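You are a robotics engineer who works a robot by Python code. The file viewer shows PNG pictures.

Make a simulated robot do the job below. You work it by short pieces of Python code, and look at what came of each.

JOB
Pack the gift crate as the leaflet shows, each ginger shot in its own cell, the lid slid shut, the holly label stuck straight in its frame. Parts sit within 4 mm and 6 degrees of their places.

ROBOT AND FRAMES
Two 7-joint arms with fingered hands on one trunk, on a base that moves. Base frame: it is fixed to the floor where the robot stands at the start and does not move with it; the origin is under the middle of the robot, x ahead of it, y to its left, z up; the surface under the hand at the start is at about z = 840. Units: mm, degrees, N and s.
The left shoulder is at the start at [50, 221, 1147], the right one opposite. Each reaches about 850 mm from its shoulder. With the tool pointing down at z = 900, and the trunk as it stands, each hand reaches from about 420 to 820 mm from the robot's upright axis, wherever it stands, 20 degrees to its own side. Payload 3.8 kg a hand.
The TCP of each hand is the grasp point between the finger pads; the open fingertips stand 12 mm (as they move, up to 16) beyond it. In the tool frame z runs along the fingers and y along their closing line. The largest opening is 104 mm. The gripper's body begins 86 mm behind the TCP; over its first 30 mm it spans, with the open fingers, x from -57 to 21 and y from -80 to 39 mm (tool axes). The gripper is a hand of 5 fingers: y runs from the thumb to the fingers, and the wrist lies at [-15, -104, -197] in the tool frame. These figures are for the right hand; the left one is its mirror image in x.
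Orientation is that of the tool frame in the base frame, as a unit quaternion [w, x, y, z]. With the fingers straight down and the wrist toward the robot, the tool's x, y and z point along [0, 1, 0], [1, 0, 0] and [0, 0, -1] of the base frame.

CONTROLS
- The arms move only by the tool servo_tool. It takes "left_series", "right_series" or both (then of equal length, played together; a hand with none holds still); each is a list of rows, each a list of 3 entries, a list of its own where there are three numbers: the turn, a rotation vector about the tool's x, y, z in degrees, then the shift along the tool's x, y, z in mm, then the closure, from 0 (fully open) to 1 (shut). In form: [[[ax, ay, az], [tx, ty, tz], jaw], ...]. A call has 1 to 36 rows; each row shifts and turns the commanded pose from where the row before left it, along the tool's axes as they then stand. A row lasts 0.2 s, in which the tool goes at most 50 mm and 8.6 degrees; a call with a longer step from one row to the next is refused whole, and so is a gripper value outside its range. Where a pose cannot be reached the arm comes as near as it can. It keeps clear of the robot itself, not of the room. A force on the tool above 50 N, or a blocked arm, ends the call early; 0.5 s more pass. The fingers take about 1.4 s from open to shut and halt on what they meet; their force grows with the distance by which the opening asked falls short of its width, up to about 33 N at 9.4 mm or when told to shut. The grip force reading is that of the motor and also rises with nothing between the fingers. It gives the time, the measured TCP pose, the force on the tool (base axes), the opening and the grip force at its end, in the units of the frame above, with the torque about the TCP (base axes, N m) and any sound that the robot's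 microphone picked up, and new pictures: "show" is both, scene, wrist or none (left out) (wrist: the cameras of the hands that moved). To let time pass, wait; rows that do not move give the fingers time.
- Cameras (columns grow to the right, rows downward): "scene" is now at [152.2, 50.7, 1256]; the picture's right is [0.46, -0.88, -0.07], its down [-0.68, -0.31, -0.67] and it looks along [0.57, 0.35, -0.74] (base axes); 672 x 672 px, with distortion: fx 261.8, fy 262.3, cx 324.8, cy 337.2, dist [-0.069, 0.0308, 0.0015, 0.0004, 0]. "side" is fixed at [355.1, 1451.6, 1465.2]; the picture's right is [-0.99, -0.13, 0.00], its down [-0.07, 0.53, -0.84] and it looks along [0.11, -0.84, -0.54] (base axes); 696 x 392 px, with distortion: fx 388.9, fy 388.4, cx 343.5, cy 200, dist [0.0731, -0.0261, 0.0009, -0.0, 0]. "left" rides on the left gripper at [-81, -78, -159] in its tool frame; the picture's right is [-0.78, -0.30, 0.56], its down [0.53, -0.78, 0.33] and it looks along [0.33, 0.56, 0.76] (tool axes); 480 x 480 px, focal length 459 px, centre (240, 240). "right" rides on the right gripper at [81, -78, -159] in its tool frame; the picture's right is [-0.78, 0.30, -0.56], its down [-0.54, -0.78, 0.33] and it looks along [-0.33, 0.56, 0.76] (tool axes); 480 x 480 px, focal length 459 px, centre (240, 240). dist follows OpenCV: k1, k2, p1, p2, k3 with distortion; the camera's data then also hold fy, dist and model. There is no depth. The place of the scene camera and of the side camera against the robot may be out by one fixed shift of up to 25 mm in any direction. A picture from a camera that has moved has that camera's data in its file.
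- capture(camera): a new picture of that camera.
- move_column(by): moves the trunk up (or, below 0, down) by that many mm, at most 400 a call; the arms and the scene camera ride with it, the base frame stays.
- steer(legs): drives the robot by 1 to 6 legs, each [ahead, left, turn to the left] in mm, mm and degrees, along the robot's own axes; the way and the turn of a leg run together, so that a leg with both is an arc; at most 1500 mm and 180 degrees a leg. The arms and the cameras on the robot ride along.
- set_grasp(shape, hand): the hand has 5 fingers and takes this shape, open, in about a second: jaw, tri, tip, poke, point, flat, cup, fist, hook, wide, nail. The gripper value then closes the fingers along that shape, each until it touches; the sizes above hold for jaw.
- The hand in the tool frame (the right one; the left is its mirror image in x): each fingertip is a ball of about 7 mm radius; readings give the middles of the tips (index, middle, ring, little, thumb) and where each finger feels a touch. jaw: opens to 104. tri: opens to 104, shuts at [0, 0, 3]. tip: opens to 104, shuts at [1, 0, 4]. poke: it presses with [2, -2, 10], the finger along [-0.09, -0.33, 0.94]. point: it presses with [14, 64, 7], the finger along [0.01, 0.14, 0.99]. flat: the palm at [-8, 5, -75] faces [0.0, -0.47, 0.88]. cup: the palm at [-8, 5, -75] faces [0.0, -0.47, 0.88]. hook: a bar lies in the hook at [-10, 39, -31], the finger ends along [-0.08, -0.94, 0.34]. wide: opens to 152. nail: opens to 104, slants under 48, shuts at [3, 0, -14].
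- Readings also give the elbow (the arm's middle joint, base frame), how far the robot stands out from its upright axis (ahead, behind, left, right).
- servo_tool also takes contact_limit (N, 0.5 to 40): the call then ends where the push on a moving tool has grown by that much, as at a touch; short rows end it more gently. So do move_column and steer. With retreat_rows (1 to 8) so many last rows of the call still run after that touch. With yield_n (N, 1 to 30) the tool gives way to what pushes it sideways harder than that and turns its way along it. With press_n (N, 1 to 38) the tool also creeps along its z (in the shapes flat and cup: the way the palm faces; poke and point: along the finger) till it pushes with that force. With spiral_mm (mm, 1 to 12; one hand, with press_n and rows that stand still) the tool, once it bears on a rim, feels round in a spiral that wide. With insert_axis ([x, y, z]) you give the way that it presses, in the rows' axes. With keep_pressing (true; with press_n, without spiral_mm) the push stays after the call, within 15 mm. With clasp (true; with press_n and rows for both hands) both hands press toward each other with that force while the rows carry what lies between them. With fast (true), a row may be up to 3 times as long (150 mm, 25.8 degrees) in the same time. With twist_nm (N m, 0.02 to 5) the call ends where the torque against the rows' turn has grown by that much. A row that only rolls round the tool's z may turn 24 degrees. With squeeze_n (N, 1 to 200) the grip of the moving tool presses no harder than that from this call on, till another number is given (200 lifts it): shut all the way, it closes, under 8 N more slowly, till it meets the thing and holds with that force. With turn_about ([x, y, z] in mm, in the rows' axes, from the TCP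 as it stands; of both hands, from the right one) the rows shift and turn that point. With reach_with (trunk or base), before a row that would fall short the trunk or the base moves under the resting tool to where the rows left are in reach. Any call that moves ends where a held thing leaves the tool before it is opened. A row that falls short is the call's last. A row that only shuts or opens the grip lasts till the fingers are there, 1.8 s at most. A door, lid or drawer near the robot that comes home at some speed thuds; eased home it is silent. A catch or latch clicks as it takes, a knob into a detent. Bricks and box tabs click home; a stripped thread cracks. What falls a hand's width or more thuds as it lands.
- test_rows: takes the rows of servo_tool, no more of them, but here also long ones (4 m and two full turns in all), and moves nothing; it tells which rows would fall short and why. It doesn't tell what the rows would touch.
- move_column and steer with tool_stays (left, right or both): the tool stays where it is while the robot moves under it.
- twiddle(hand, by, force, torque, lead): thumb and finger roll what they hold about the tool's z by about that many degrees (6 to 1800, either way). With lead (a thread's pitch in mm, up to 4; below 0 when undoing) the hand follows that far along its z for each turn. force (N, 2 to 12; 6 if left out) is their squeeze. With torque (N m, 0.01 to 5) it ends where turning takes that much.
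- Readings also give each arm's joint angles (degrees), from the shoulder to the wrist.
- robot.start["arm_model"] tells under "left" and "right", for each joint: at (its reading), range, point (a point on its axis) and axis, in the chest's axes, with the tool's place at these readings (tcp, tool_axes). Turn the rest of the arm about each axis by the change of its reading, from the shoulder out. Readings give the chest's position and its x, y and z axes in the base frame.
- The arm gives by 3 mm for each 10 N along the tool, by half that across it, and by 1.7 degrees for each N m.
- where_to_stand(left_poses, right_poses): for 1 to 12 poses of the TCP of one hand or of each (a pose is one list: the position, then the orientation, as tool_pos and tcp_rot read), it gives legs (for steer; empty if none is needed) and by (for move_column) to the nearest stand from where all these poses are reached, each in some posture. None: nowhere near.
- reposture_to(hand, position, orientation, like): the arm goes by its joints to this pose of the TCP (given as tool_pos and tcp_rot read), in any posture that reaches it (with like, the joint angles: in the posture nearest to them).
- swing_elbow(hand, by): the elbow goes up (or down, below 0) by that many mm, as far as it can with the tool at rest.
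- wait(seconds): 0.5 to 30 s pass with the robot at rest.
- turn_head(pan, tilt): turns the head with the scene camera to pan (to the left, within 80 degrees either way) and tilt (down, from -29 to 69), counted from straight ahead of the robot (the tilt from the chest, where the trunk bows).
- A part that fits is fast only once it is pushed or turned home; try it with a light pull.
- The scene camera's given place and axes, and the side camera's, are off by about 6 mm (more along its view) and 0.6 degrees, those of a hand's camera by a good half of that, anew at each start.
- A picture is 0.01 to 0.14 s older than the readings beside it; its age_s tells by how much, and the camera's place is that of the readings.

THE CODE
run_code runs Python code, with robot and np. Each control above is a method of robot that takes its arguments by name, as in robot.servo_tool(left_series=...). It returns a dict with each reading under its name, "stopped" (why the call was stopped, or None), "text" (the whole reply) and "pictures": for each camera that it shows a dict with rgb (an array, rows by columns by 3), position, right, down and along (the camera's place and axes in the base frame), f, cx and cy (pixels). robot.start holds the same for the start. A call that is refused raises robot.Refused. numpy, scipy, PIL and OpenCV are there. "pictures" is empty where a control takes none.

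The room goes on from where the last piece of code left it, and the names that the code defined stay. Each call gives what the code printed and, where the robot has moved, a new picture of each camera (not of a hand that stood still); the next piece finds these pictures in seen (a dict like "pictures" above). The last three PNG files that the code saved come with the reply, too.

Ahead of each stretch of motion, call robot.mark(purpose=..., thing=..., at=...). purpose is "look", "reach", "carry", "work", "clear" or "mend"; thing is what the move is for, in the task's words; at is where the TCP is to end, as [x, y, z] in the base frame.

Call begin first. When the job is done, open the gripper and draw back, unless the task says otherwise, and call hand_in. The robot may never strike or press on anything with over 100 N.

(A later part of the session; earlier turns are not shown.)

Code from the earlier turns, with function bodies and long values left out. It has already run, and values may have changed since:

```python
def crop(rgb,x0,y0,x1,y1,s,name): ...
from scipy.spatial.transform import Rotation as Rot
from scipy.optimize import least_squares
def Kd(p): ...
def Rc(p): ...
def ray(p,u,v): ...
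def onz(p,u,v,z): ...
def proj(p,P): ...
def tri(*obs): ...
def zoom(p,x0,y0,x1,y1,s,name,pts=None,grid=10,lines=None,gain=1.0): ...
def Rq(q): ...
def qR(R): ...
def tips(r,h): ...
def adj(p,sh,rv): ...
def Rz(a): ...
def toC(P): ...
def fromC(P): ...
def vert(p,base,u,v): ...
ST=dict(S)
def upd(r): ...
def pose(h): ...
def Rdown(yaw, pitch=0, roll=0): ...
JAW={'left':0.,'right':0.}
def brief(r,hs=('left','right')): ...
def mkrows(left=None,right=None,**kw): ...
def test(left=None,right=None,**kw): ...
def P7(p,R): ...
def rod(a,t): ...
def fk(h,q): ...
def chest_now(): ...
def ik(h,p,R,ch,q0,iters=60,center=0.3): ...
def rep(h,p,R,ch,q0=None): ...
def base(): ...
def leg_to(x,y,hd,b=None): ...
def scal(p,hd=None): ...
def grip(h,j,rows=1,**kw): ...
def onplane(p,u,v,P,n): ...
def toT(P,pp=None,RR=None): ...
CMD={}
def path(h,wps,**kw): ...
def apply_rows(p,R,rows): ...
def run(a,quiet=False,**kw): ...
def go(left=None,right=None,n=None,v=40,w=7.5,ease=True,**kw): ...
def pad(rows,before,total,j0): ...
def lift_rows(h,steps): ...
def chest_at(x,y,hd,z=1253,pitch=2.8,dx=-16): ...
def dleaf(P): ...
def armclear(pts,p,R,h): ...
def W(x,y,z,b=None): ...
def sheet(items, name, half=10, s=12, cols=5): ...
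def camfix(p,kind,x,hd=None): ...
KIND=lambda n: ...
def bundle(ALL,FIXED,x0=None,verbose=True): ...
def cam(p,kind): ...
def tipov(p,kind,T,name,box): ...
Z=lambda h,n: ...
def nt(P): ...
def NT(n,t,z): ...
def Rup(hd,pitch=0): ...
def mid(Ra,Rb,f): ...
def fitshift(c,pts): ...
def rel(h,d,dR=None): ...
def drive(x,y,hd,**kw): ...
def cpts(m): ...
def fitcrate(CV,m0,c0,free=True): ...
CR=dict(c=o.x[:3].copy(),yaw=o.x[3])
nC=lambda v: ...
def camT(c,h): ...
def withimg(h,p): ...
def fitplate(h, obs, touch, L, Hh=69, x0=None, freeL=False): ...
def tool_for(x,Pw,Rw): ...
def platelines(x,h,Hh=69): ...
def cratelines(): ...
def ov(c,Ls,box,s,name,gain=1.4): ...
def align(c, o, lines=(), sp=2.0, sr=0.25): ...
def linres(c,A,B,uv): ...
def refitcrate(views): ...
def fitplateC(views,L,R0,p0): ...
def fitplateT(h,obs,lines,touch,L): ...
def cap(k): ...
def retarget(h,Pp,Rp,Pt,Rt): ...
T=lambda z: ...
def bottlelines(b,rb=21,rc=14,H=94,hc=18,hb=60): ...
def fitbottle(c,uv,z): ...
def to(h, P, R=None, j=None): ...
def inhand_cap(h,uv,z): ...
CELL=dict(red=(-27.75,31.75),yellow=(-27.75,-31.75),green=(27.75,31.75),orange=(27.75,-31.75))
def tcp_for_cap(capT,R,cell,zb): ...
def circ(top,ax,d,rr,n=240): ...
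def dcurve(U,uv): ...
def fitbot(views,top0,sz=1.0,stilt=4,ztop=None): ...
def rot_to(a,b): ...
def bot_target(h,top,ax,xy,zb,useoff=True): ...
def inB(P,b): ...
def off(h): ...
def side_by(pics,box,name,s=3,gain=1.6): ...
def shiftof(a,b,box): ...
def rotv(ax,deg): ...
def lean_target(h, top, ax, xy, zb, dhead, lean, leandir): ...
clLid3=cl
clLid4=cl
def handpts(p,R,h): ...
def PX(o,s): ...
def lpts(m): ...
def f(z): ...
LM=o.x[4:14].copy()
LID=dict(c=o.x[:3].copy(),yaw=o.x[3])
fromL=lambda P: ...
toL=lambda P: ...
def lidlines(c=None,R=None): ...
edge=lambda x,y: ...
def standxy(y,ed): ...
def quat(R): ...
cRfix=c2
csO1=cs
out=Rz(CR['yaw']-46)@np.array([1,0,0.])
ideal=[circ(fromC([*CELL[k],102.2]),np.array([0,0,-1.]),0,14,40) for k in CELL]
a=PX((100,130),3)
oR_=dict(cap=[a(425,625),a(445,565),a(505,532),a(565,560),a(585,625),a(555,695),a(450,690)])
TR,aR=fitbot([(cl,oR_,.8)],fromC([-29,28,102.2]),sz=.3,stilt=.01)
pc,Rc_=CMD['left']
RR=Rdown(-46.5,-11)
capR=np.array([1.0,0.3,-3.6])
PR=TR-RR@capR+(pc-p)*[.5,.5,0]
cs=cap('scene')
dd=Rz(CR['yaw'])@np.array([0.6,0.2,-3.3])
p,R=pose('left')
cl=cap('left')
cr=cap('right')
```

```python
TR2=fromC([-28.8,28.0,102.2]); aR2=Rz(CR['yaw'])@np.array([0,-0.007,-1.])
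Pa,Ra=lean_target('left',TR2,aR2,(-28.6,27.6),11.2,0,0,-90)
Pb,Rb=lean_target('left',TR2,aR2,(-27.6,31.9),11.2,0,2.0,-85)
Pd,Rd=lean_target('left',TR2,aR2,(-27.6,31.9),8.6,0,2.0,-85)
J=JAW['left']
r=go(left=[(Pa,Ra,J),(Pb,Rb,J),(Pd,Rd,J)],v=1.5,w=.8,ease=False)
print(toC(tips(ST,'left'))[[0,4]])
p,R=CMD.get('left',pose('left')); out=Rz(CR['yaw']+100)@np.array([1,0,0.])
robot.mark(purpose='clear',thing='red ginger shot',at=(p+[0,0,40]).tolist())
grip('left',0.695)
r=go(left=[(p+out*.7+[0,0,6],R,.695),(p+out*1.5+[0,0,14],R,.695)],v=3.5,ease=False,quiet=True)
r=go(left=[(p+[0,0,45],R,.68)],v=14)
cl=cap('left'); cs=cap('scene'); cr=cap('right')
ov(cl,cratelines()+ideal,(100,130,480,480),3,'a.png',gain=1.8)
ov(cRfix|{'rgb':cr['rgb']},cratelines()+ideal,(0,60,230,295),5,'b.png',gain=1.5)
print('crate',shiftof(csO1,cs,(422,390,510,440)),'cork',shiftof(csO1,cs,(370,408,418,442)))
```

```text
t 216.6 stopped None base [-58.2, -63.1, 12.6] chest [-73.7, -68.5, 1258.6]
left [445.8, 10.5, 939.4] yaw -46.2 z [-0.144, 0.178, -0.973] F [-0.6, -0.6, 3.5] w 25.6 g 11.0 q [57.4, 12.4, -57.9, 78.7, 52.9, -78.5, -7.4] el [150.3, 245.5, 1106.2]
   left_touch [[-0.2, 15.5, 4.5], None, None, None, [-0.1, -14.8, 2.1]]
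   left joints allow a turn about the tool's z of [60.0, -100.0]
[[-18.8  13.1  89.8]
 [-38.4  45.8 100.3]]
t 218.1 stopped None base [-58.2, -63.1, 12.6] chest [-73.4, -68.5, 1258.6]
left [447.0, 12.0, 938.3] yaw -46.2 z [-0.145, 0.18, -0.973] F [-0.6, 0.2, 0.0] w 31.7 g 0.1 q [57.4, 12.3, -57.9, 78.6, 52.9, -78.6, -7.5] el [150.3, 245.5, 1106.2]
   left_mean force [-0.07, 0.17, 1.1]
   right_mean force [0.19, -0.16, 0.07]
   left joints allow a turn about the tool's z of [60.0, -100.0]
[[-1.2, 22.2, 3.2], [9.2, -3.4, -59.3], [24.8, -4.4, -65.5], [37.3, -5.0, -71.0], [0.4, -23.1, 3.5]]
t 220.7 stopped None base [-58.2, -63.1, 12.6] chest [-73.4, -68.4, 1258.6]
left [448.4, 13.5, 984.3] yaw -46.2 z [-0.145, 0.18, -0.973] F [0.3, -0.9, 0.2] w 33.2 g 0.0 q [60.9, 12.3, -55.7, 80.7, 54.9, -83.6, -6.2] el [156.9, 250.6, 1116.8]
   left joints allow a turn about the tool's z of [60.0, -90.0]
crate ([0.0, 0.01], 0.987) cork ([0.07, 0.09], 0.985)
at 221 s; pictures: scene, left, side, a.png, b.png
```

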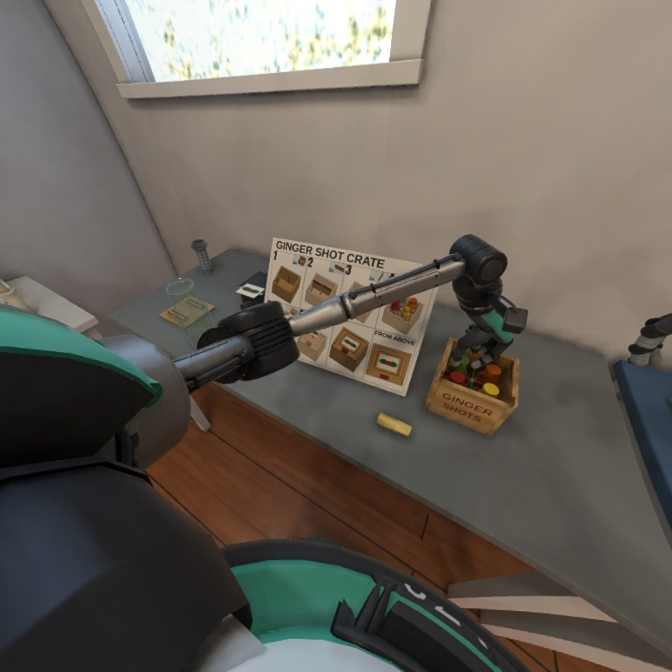

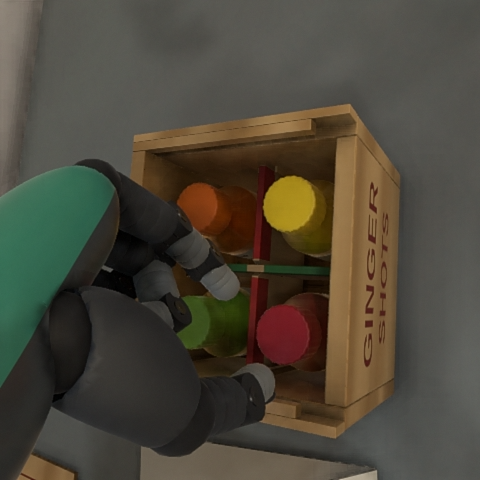

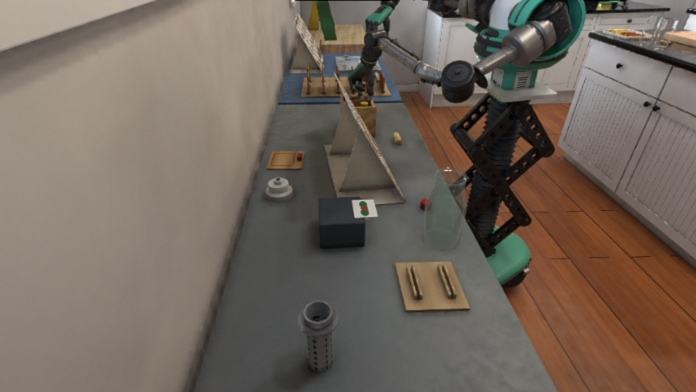

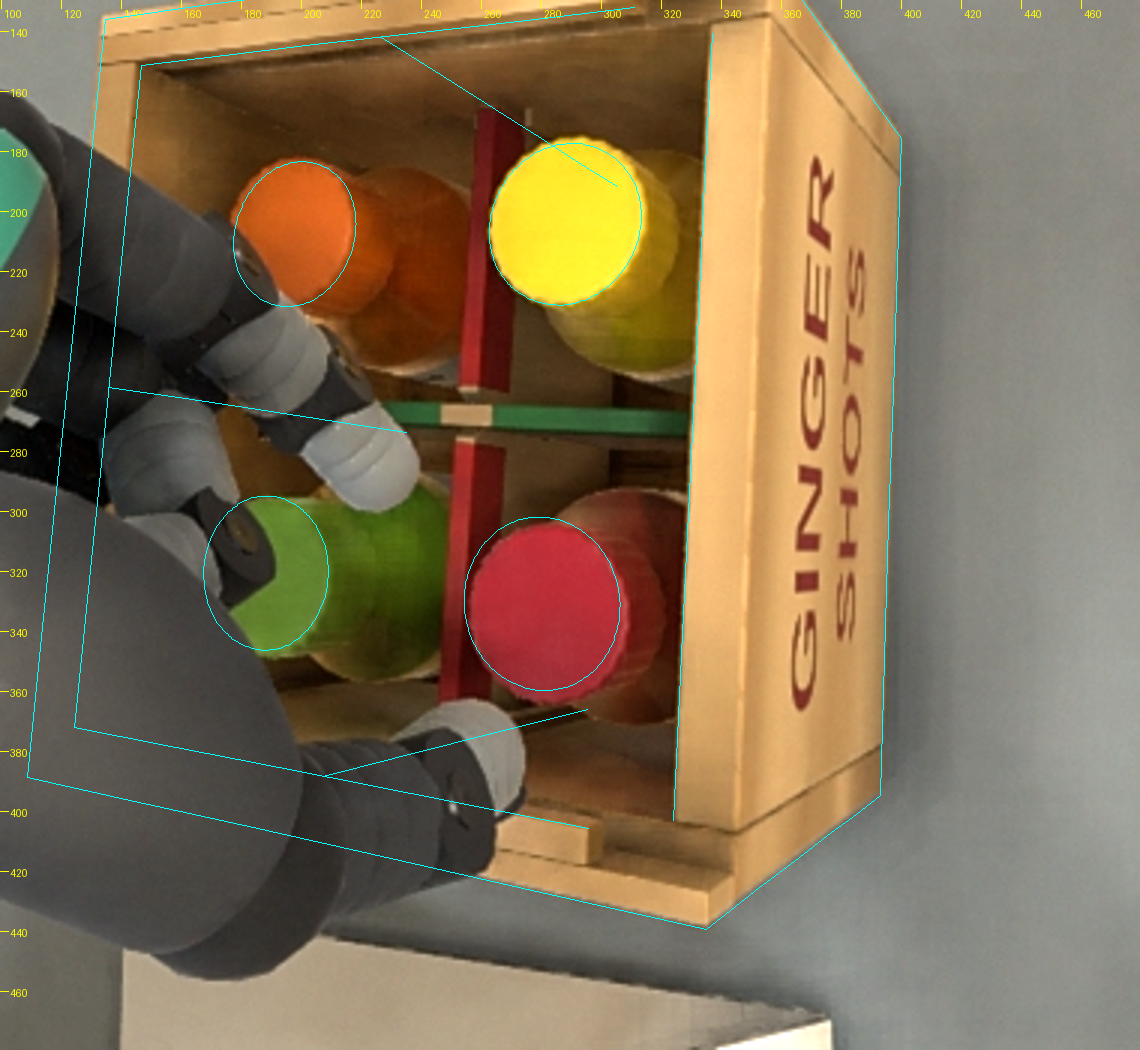

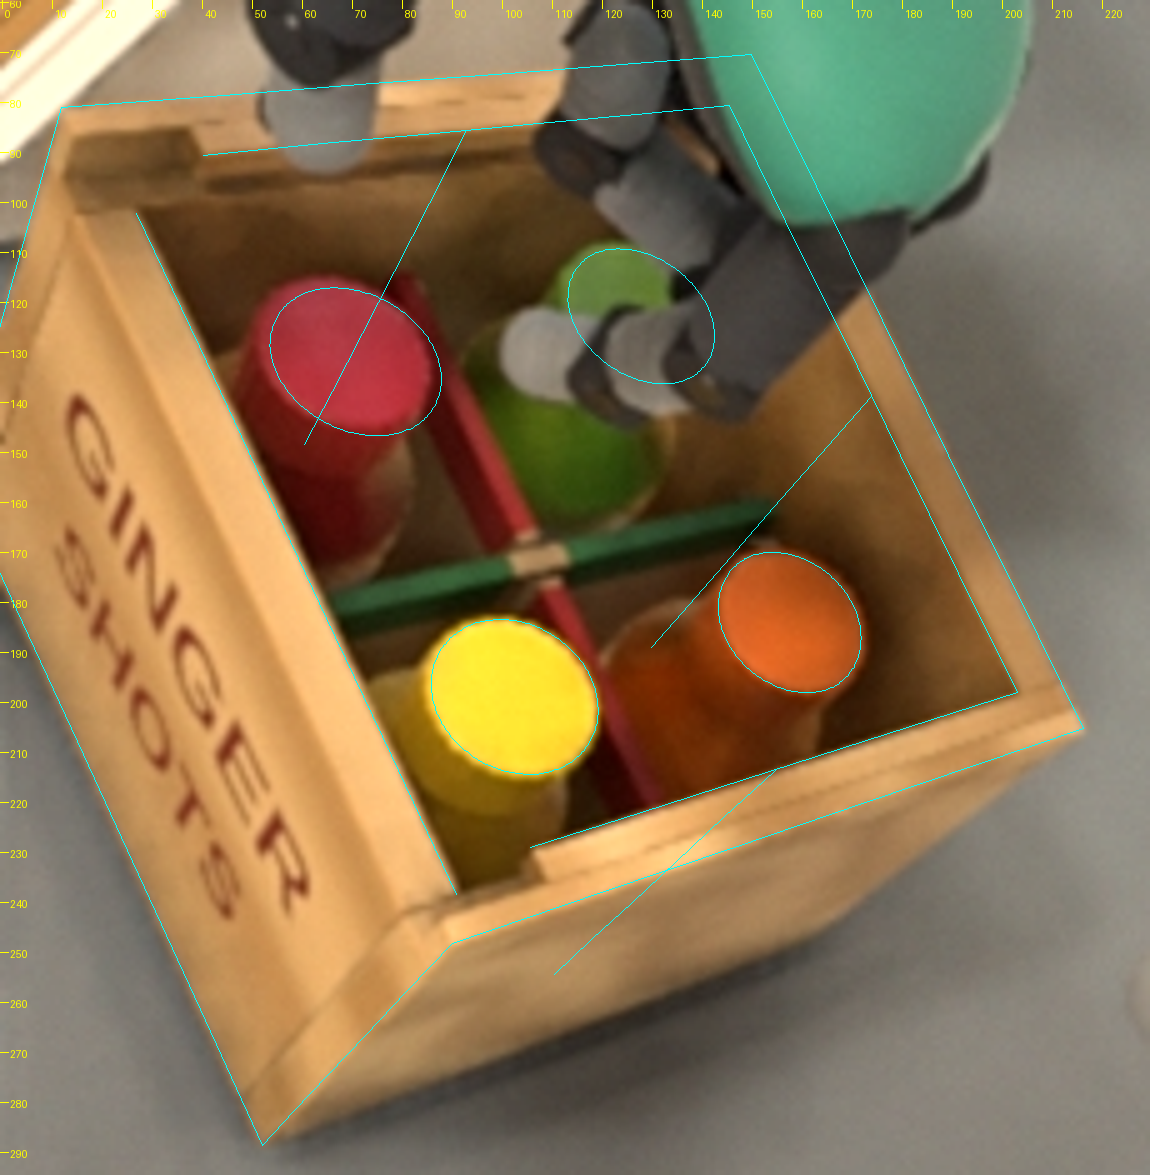

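```python
cd=cap('side'); b=base()
nrm=Rz(b[2])@np.array([0,1,0.])
for yr in (-110,110):
    X=onplane(cd,451,127,np.array([b[0],b[1],0])+nrm*yr,nrm); print('knee',yr,Rz(-b[2])@(X-[b[0],b[1],0]))
print('fin foot',onz(clLid3,240,194,842),onz(clLid4,266,221,842),'base corner',onz(clLid3,316,197,842))
for uv in ((338,88),(330,152)): print('fin',onplane(cd,*uv,onz(clLid3,240,194,842),[-0.274,0.962,0]))
zoom(cd,310,60,420,215,6,'a.png')
RK=Rdown(LID['yaw']+90,4); KN=fromL([LM[6],0,12.5])
ST_B=(-23,-20,62)
q=np.array(ST['right_joint angles']); 
way=[(np.array([590,-50,1080.]),Rdown(88,4)),(np.array([650,70,1010.]),RK),(np.array([665,180,930.]),RK),(KN+[0,0,35],RK),(KN,RK)]
q,e,mg,pts=ik('right',*way[0],chest_now(),q,center=.05); print('here',round(e),round(mg),q,pts[3])
for f_ in (.25,.5,.75,1):
    s=np.array(b)+(np.array(ST_B)-b)*f_; q,e,mg,pts=ik('right',*way[0],chest_at(*s,z=1258),q,center=.05); print(f_,round(e),round(mg),q,pts[3],armclear(pts,*way[0],'right'))
for P,R in way[1:]:
    q,e,mg,pts=ik('right',P,R,chest_at(*ST_B,z=1258),q,center=.05); print(P,round(e),round(mg),q,pts[3],armclear(pts,P,R,'right'))
```

```text
knee -110 [ 134.3 -110.   816.3]
knee 110 [220.  110.  910.8]
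fin foot [551.  225.2 842. ] [553.6 225.3 842. ] base corner [584.1 146.8 842. ]
fin [ 521.4  216.8 1076.7]
fin [551.5 225.4 852.9]
here 0 37 [ 83.   23.4 -62.4  44.4 101.5 -78.  -59.2] [ 304.3 -304.6 1224.8]
0.25 0 40 [ 73.6  50.7 -56.4  70.6 102.7 -75.4 -49.2] [ 333.8 -350.1 1204.7] (349, 244, 318)
0.5 0 46 [ 59.9  77.1 -49.   87.4 111.5 -68.9 -46.9] [ 348.3 -375.2 1225.3] (349, 244, 318)
0.75 0 33 [ 60.9 106.3 -63.5  98.9 130.7 -57.2 -55.6] [ 344.8 -373.7 1297.4] (349, 244, 318)
1 0 19 [ 83.7 128.  -84.3 105.7 128.7 -61.6 -57.8] [ 330.3 -355.8 1283.8] (349, 244, 318)
[ 650.   70. 1010.] 0 33 [ 83.3  99.1 -91.5  83.2 130.5 -57.6 -66.5] [ 434.3 -255.6 1258.3] (244, 159, 191)
[665. 180. 930.] 0 33 [ 66.   76.3 -80.2  64.6 131.1 -50.  -68.2] [ 469.9 -154.2 1216.8] (157, 148, 79)
[647.6 275.3 893.8] 0 47 [ 60.1  57.6 -66.4  50.4 116.9 -50.6 -62.8] [ 462.3  -73.  1169.4] (80, 136, 52)
[647.6 275.3 858.8] 0 42 [ 53.3  51.8 -54.9  43.7 110.8 -52.1 -66.9] [ 450.4  -58.1 1142.4] (75, 146, 70)
at 221 s; pictures: a.png
```

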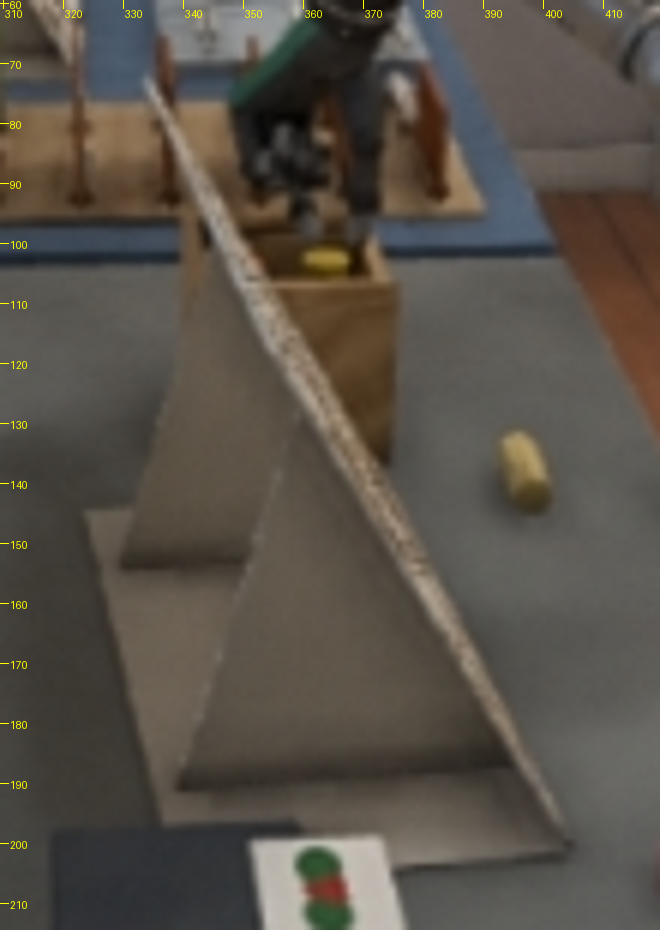

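```python
print('island foot',onz(cd,560,148,0),onz(cd,690,228,0),'top',onz(cd,589,35,900),onz(cd,695,62,900))
pL,RL=CMD['left']; b=base(); PLr=W(400,250,1130); RLr=Rdown(b[2]-20,5)
robot.mark(purpose='clear',thing='red ginger shot',at=PLr.tolist())
r=go(left=[(pL+[-25,10,55],mid(RL,RLr,.15),.6),(np.array([350,130,1110.]),mid(RL,RLr,.6),.6),(PLr,RLr,.6)],v=42)
cr=cap('right'); cs=cap('scene'); crTop=cr
ov(cRfix|{'rgb':cr['rgb']},cratelines()+ideal,(0,60,230,295),5,'b.png',gain=1.5); print(ST['stands out'])
```

```text
island foot [-1058.6 -1785.7     0. ] [-1442.  -722.     0.] top [ -943.4 -1662.2   900. ] [-1192.   -936.3   900. ]
t 223.1 stopped None base [-58.2, -63.2, 12.6] chest [-74.5, -69.1, 1259.2]
left [278.4, 267.6, 1128.5] yaw -7.7 z [0.089, -0.01, -0.996] F [-1.1, -0.3, 0.1] w 40.9 g 0.0 q [11.4, 71.5, 8.9, 136.1, 72.4, -77.0, 23.6] el [-102.9, 437.2, 1178.1]
   left joints allow a turn about the tool's z of [200.0, -60.0]
[499.0, 332.0, 577.0, 571.0]
at 223 s; pictures: scene, left, side, b.png
```

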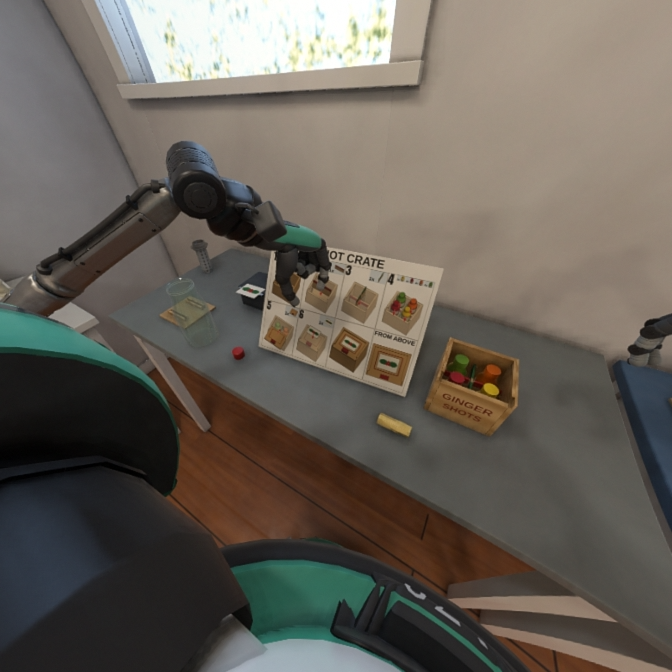

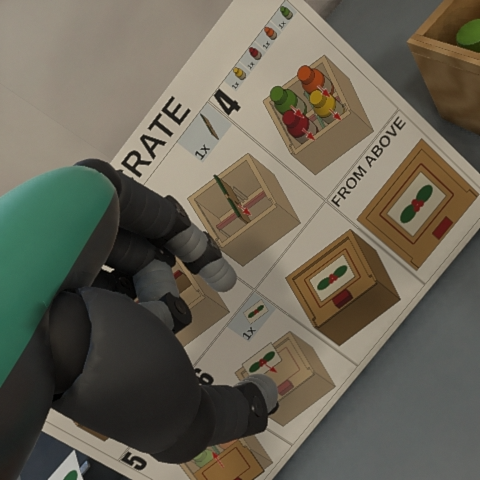

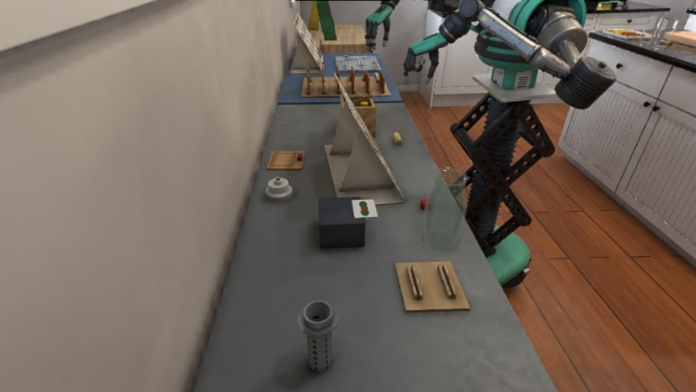

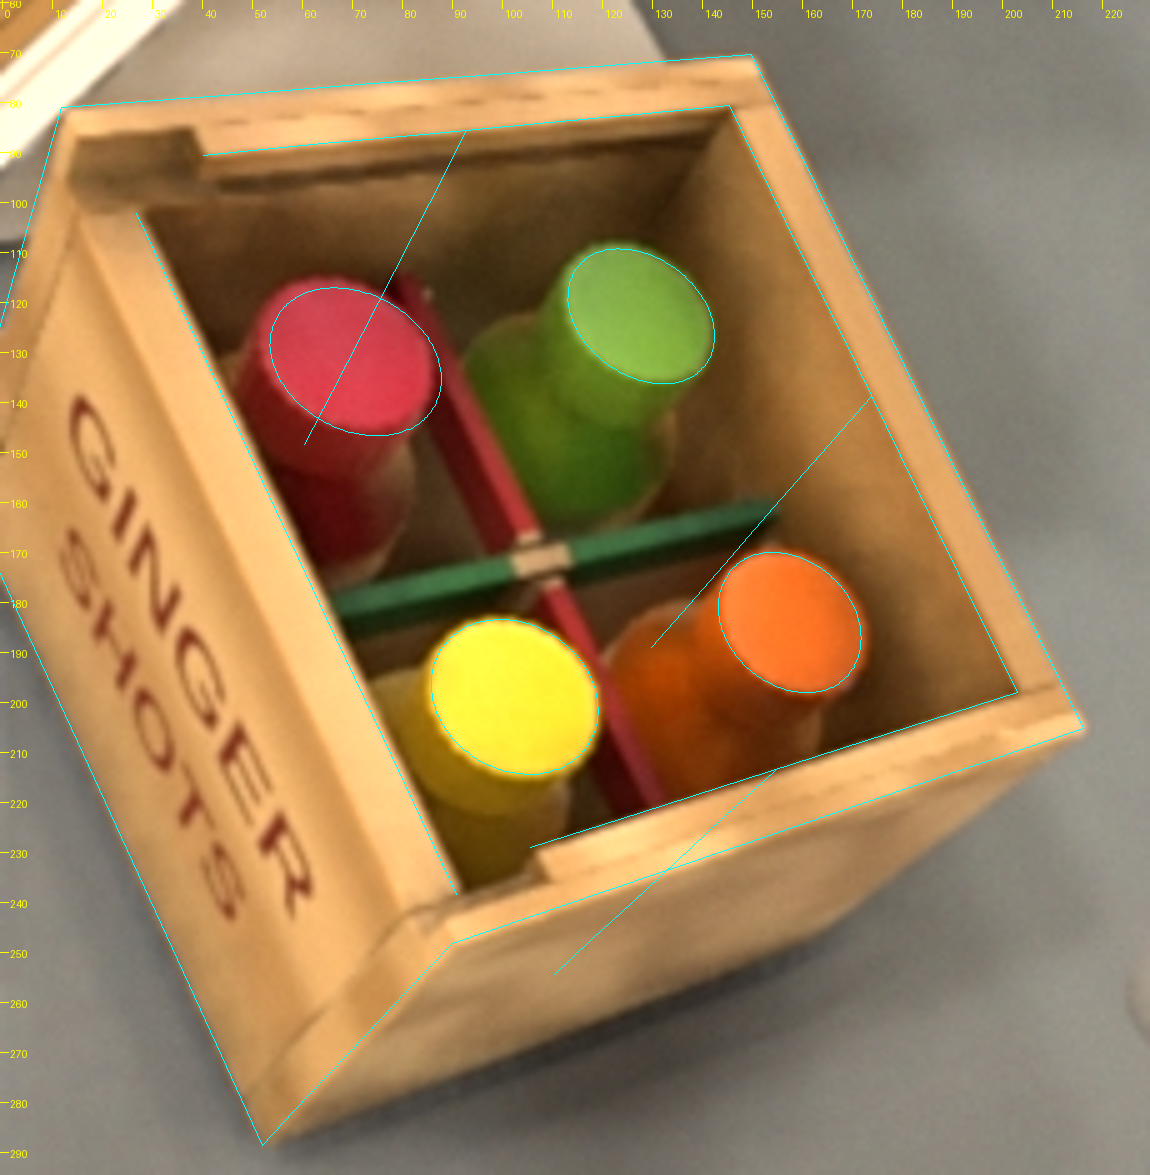

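```python
robot.mark(purpose='reach',thing='lid',at=KN.tolist())
r=drive(-25,-20,62); print(edge(*base()[:2]))
p,R=pose('right'); q=np.array(ST['right_joint angles']); ch=chest_now()
way=[(np.array([500,165,1160.]),RK),(np.array([635,120,1100.]),RK),(np.array([680,175,975.]),RK),(KN+[14,-22,48],RK),(KN,RK)]
for P,R in way:
    q,e,mg,pts=ik('right',P,R,ch,q,center=.05); print(P,round(e),round(mg),q,pts[3],armclear(pts,P,R,'right'))
r=test(right=[(P,R,.55) for P,R in way])
```

```text
t 225.8 stopped None base [-20.6, -24.6, 61.2] chest [-31.3, -37.2, 1260.3]
left [-46.9, 449.6, 1128.8] yaw 40.5 z [0.063, 0.057, -0.996] F [0.6, 0.5, 0.9] w 40.9 g 0.0 q [11.7, 71.6, 8.4, 136.1, 72.4, -77.1, 23.7] el [-426.3, 276.5, 1174.8]
right [381.7, 251.2, 1130.5] yaw 96.1 z [0.0, 0.0, -1.0] F [-0.1, -0.1, -0.4] w 46.0 g 0.1 q [80.0, 77.1, -63.9, 122.6, 88.5, -66.8, 11.0] el [469.0, -166.8, 1251.7]
248.40566549742277
[ 500.  165. 1160.] 0 31 [ 78.   96.6 -61.2 112.5 111.4 -64.  -21.4] [ 435.6 -256.2 1274.3] (261, 167, 265)
[ 635.  120. 1100.] 0 43 [ 74.   92.7 -67.4  84.7 120.8 -65.8 -50.2] [ 445.3 -238.6 1265.2] (256, 159, 205)
[680. 175. 975.] 0 43 [ 61.4  73.8 -64.9  61.3 121.4 -58.7 -63.7] [ 467.8 -156.8 1214. ] (180, 155, 99)
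[661.6 253.3 906.8] 0 46 [ 57.   56.2 -56.9  47.9 111.1 -55.8 -64. ] [ 458.4  -83.1 1165.4] (99, 147, 52)
[647.6 275.3 858.8] 0 38 [ 53.1  47.2 -49.3  39.6 105.  -54.6 -67.8] [ 442.1  -51.3 1137.2] (72, 146, 70)
every row is in reach
right fingertips at the last pose, as now bent (base frame): [[634.0, 303.0, 856.0], [652.0, 307.0, 856.0], [673.0, 267.0, 913.0], [684.0, 267.0, 920.0], [652.0, 244.0, 853.0]]
at 226 s; pictures: scene, right, left, side
```

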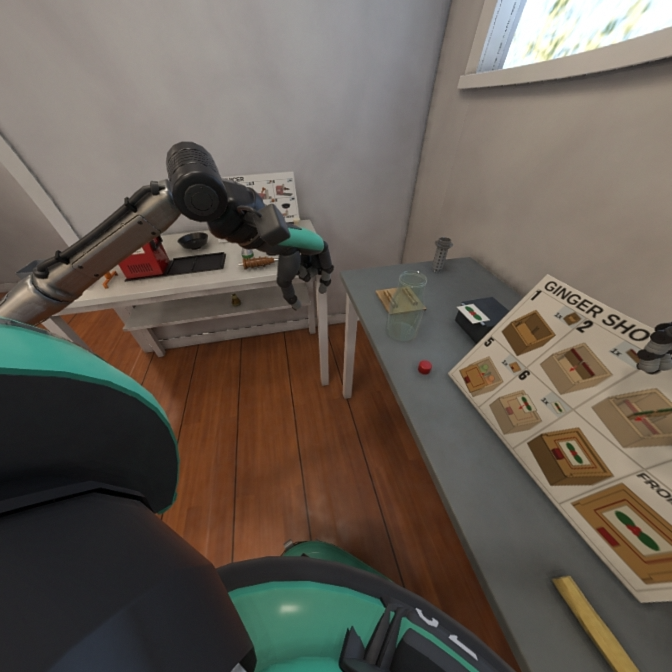

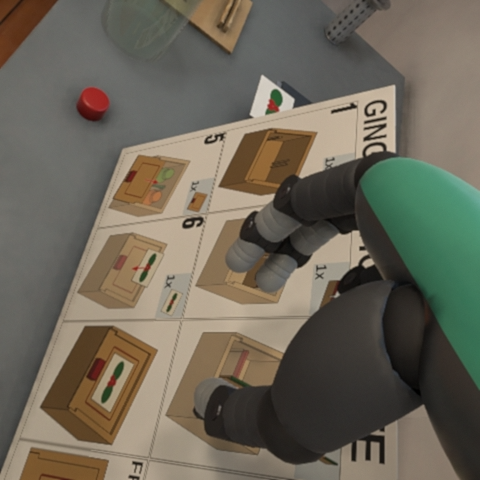

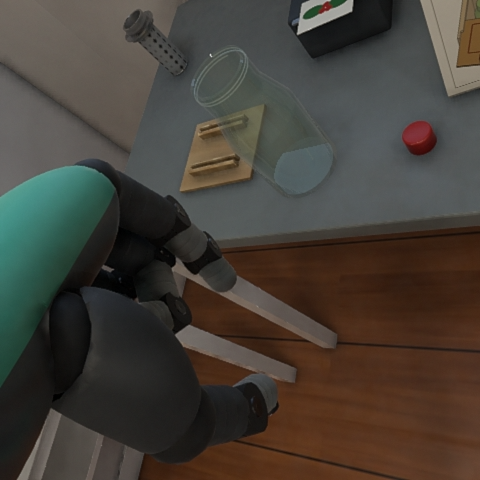

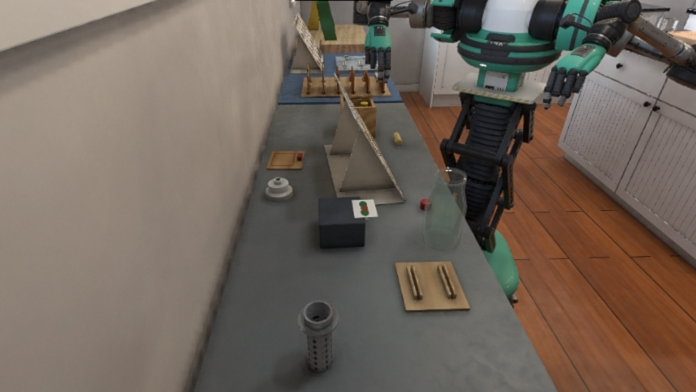

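```python
HP=np.array([[9,30,12],[-9,30,12],[0,-32,12],[20,45,-30],[-58,45,-60],[24,-60,-60],[24,45,-100],[-58,0,-129],[24,-68,-129],[100,-78,-145],[100,-95,-175],[81,-60,-145]])
wp=[(np.array([500,165,1162.]),RK,.55),(np.array([630,120,1110.]),RK,.55),(np.array([682,170,990.]),RK,.55),(KN+[24,-50,72],RK,.55)]
rows=path('right',wp,v=42); PP=apply_rows(*pose('right'),rows)
print([round(dleaf(p+HP@R.T).min()) for p,R in PP])
r=run({'right_series':rows})
cr=cap('right'); cd=cap('side')
ov(cr,lidlines(),(0,100,400,480),3,'a.png',gain=1.4); zoom(cd,240,20,420,200,5,'b.png')
def fore_clear(h):
    p,R=pose(h); w=p+R@np.array([-15 if h=='right' else 15,-104,-197]); e=np.array(ST[h+'_elbow']); return round(dleaf(e+(w-e)*np.linspace(0,1,30)[:,None]).min())
print('forearm',fore_clear('right'))
```

```text
[98, 88, 75, 60, 48, 38, 51, 76, 91, 113, 89, 70, 55, 50]
t 229.5 stopped None base [-20.6, -24.7, 61.1] chest [-31.6, -37.8, 1261.2]
right [672.8, 226.4, 929.3] yaw 97.6 z [-0.008, 0.068, -0.998] F [0.0, -0.1, 0.1] w 46.0 g 0.1 q [64.9, 63.3, -72.2, 51.8, 122.8, -54.3, -66.0] el [465.3, -109.5, 1193.5]
   right joints allow a turn about the tool's z of [30.0, -20.0]
forearm 128
at 230 s; pictures: scene, right, side, a.png, b.png
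```

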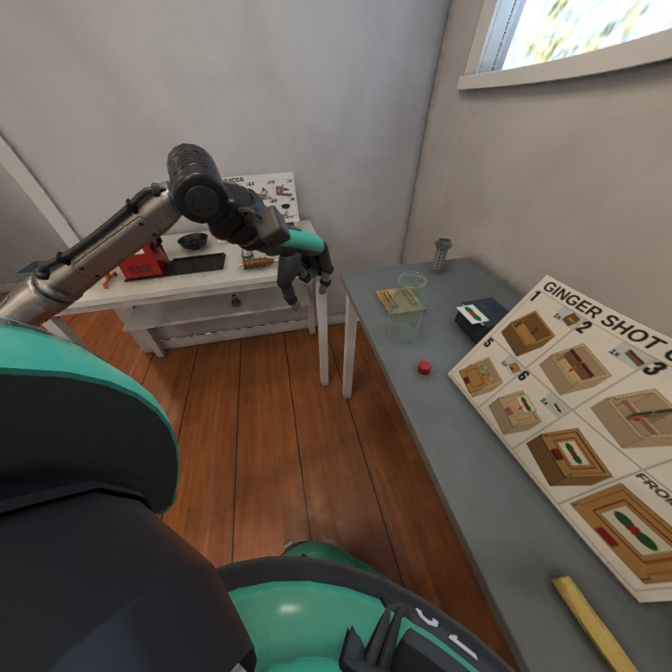

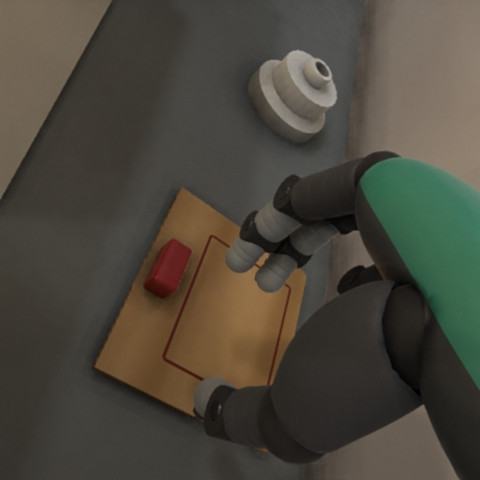

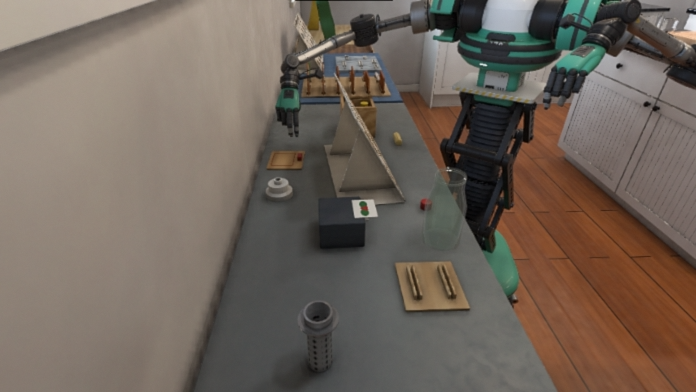

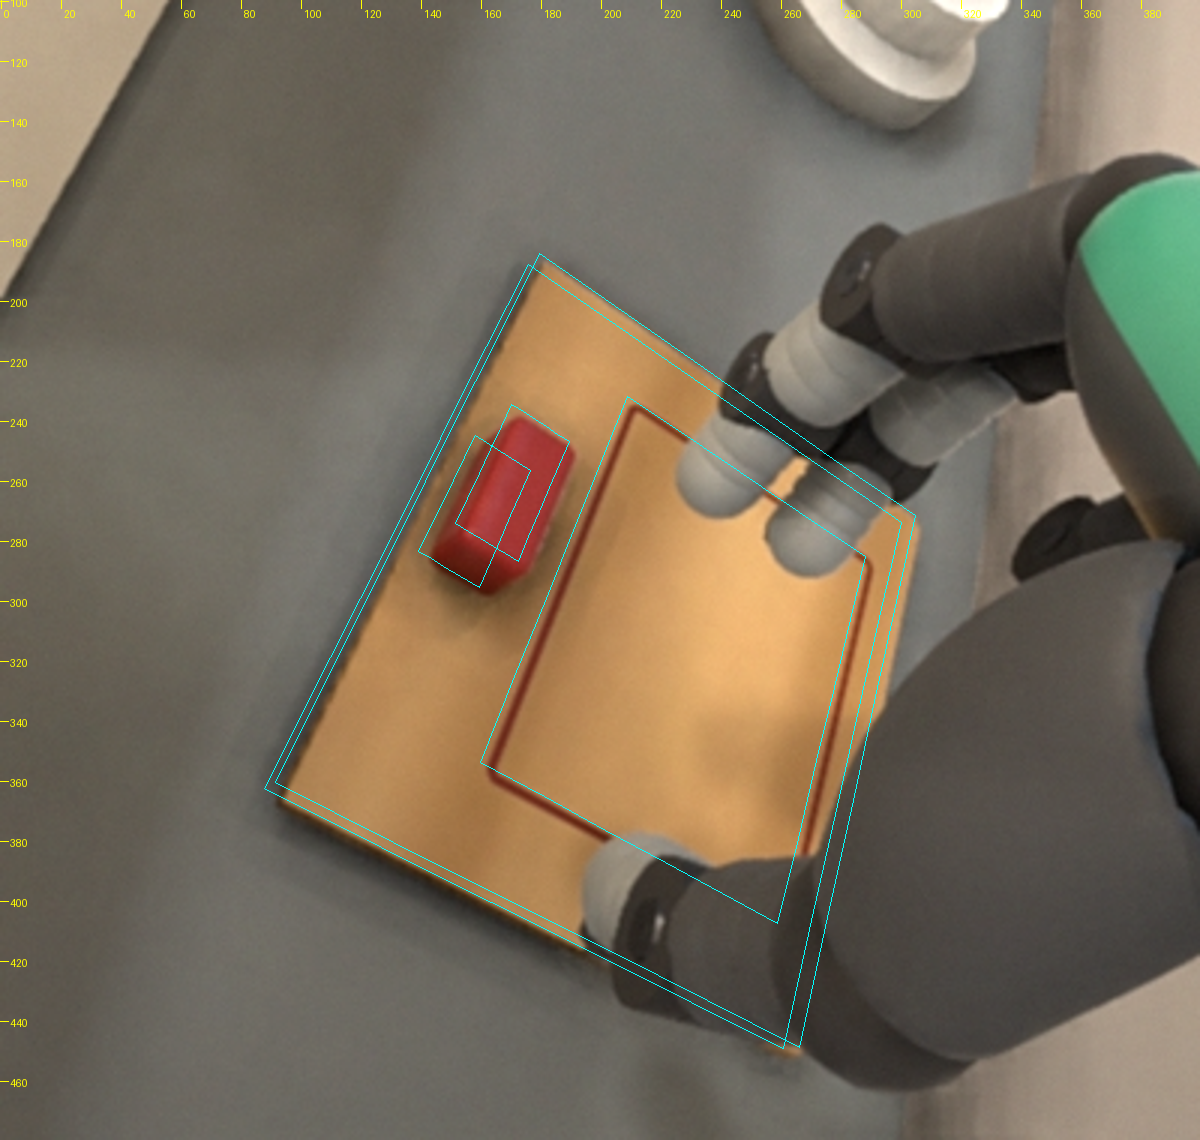

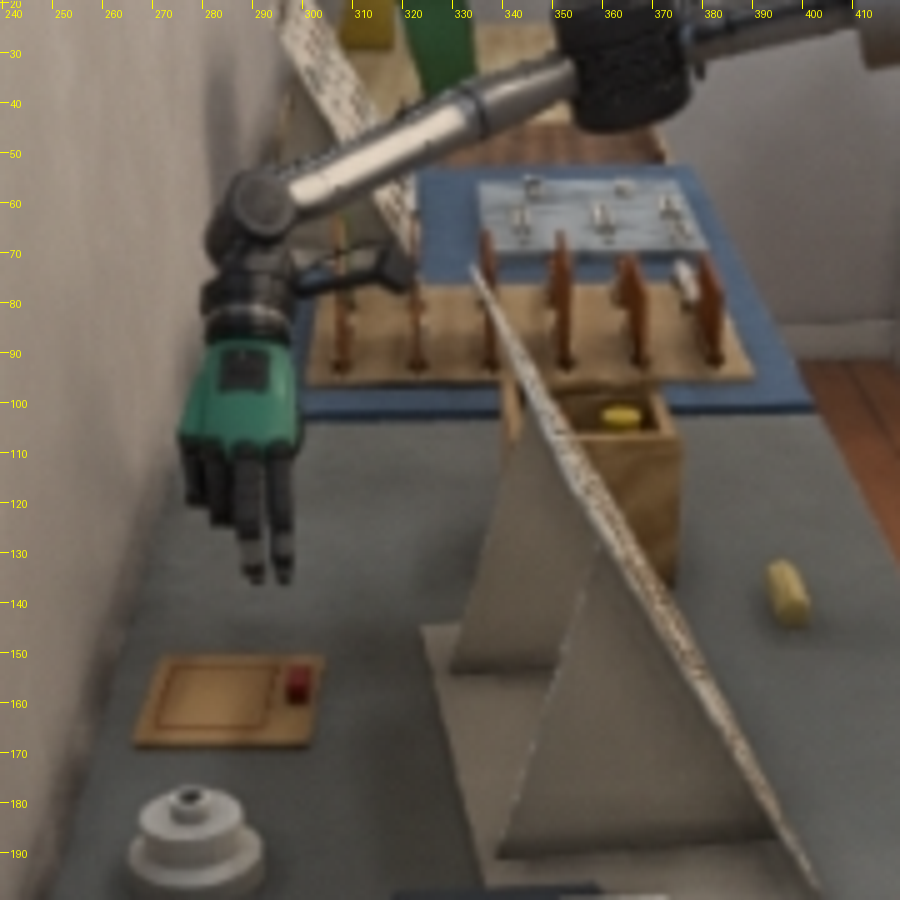

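```python
crLidA=cr
def fitlid(views,c0,R0,sz=1.,stilt=.01,pr=True):
    P=lpts(LM)
    def ps(z): return c0+z[:3],Rot.from_rotvec(np.radians(z[3:6])).as_matrix()@R0
    def f(z):
        c,R=ps(z); e=[]; Wp=lambda k:c+R@np.array(P[k])
        for cc,o,lines,s in views:
            if o: e+=list(((proj(cc,[Wp(k) for k in o])-np.array(list(o.values())))/s).ravel())
            e+=[linres(cc,Wp(a_),Wp(b_),uv)/s for a_,b_,uv in lines]
        return np.r_[e,z[2]/sz,z[3:5]/stilt]
    o=least_squares(f,np.zeros(6),loss='soft_l1'); 
    if pr: print('lid fit',np.round(o.x,2).tolist(),'res',o.fun)
    return ps(o.x)
a=PX((0,100),3)
o=dict(FL=a(545,259),FR=a(284,797),BL=a(923,524),fFL=a(635,407),fFR=a(490,775),fBL=a(871,566),kFL=a(513,413),kBL=a(578,450),kFRb=a(427,563),kBRb=a(489,598))
c_,R_=fitlid([(cr,o,[('FR','BR',a(570,937)),('fFR','fBR',a(605,837)),('fBL','fBR',a(806,850))],.7)],LID['c'],Rz(LID['yaw']),sz=1.5)
LID['c']=c_; LID['yaw']=np.degrees(np.arctan2(R_[1,0],R_[0,0])); print(LID)
RK=Rdown(LID['yaw']+90,3); KN=fromL([LM[6],0,13.0]); p,R=pose('right'); pc=CMD['right'][0]; print(KN,pc-p)
r=go(right=[(KN+[5,-12,34],RK,.55),(KN+[0,0,14],RK,.56)],v=20)
cr=cap('right'); cd=cap('side')
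ov(cr,lidlines(),(120,200,340,440),5,'a.png',gain=1.4); zoom(cd,260,60,350,180,8,'b.png'); print('forearm',fore_clear('right'),toL(tips(ST,'right')))
```

```text
lid fit [2.28, -1.21, 0.8, -0.0, 0.0, 0.12] res [ 0.4  1.1  0.2 -0.4 -0.5 -0.4 -0.1 -1.1 -0.5 -0.3  0.9 -0.7  3.1  0.6 -0.4  0.7 -0.1 -0.1 -0.8  0.1 -0.8  0.2  0.2  0.5 -0.   0. ]
{'c': array([695.8, 280.3, 847.1]), 'yaw': np.float64(7.812979876695287)}
[649.9 274.  860.1] [-1.2 -1.1  1.5]
t 230.9 stopped None base [-20.6, -24.7, 61.1] chest [-31.1, -37.5, 1253.6]
right [648.4, 273.8, 874.1] yaw 97.6 z [-0.011, 0.051, -0.999] F [0.1, -0.4, -0.2] w 46.1 g 0.0 q [63.7, 53.0, -72.6, 44.1, 120.3, -50.6, -65.8] el [458.7, -58.3, 1163.7]
   right joints allow a turn about the tool's z of [20.0, -10.0]
forearm 74 [[-55.7  29.6  24.3]
 [-38.7  30.4  24.4]
 [-22.7  -9.8  80.4]
 [-11.1 -11.9  88.5]
 [-46.7 -31.   22.6]]
at 231 s; pictures: scene, right, side, a.png, b.png
```

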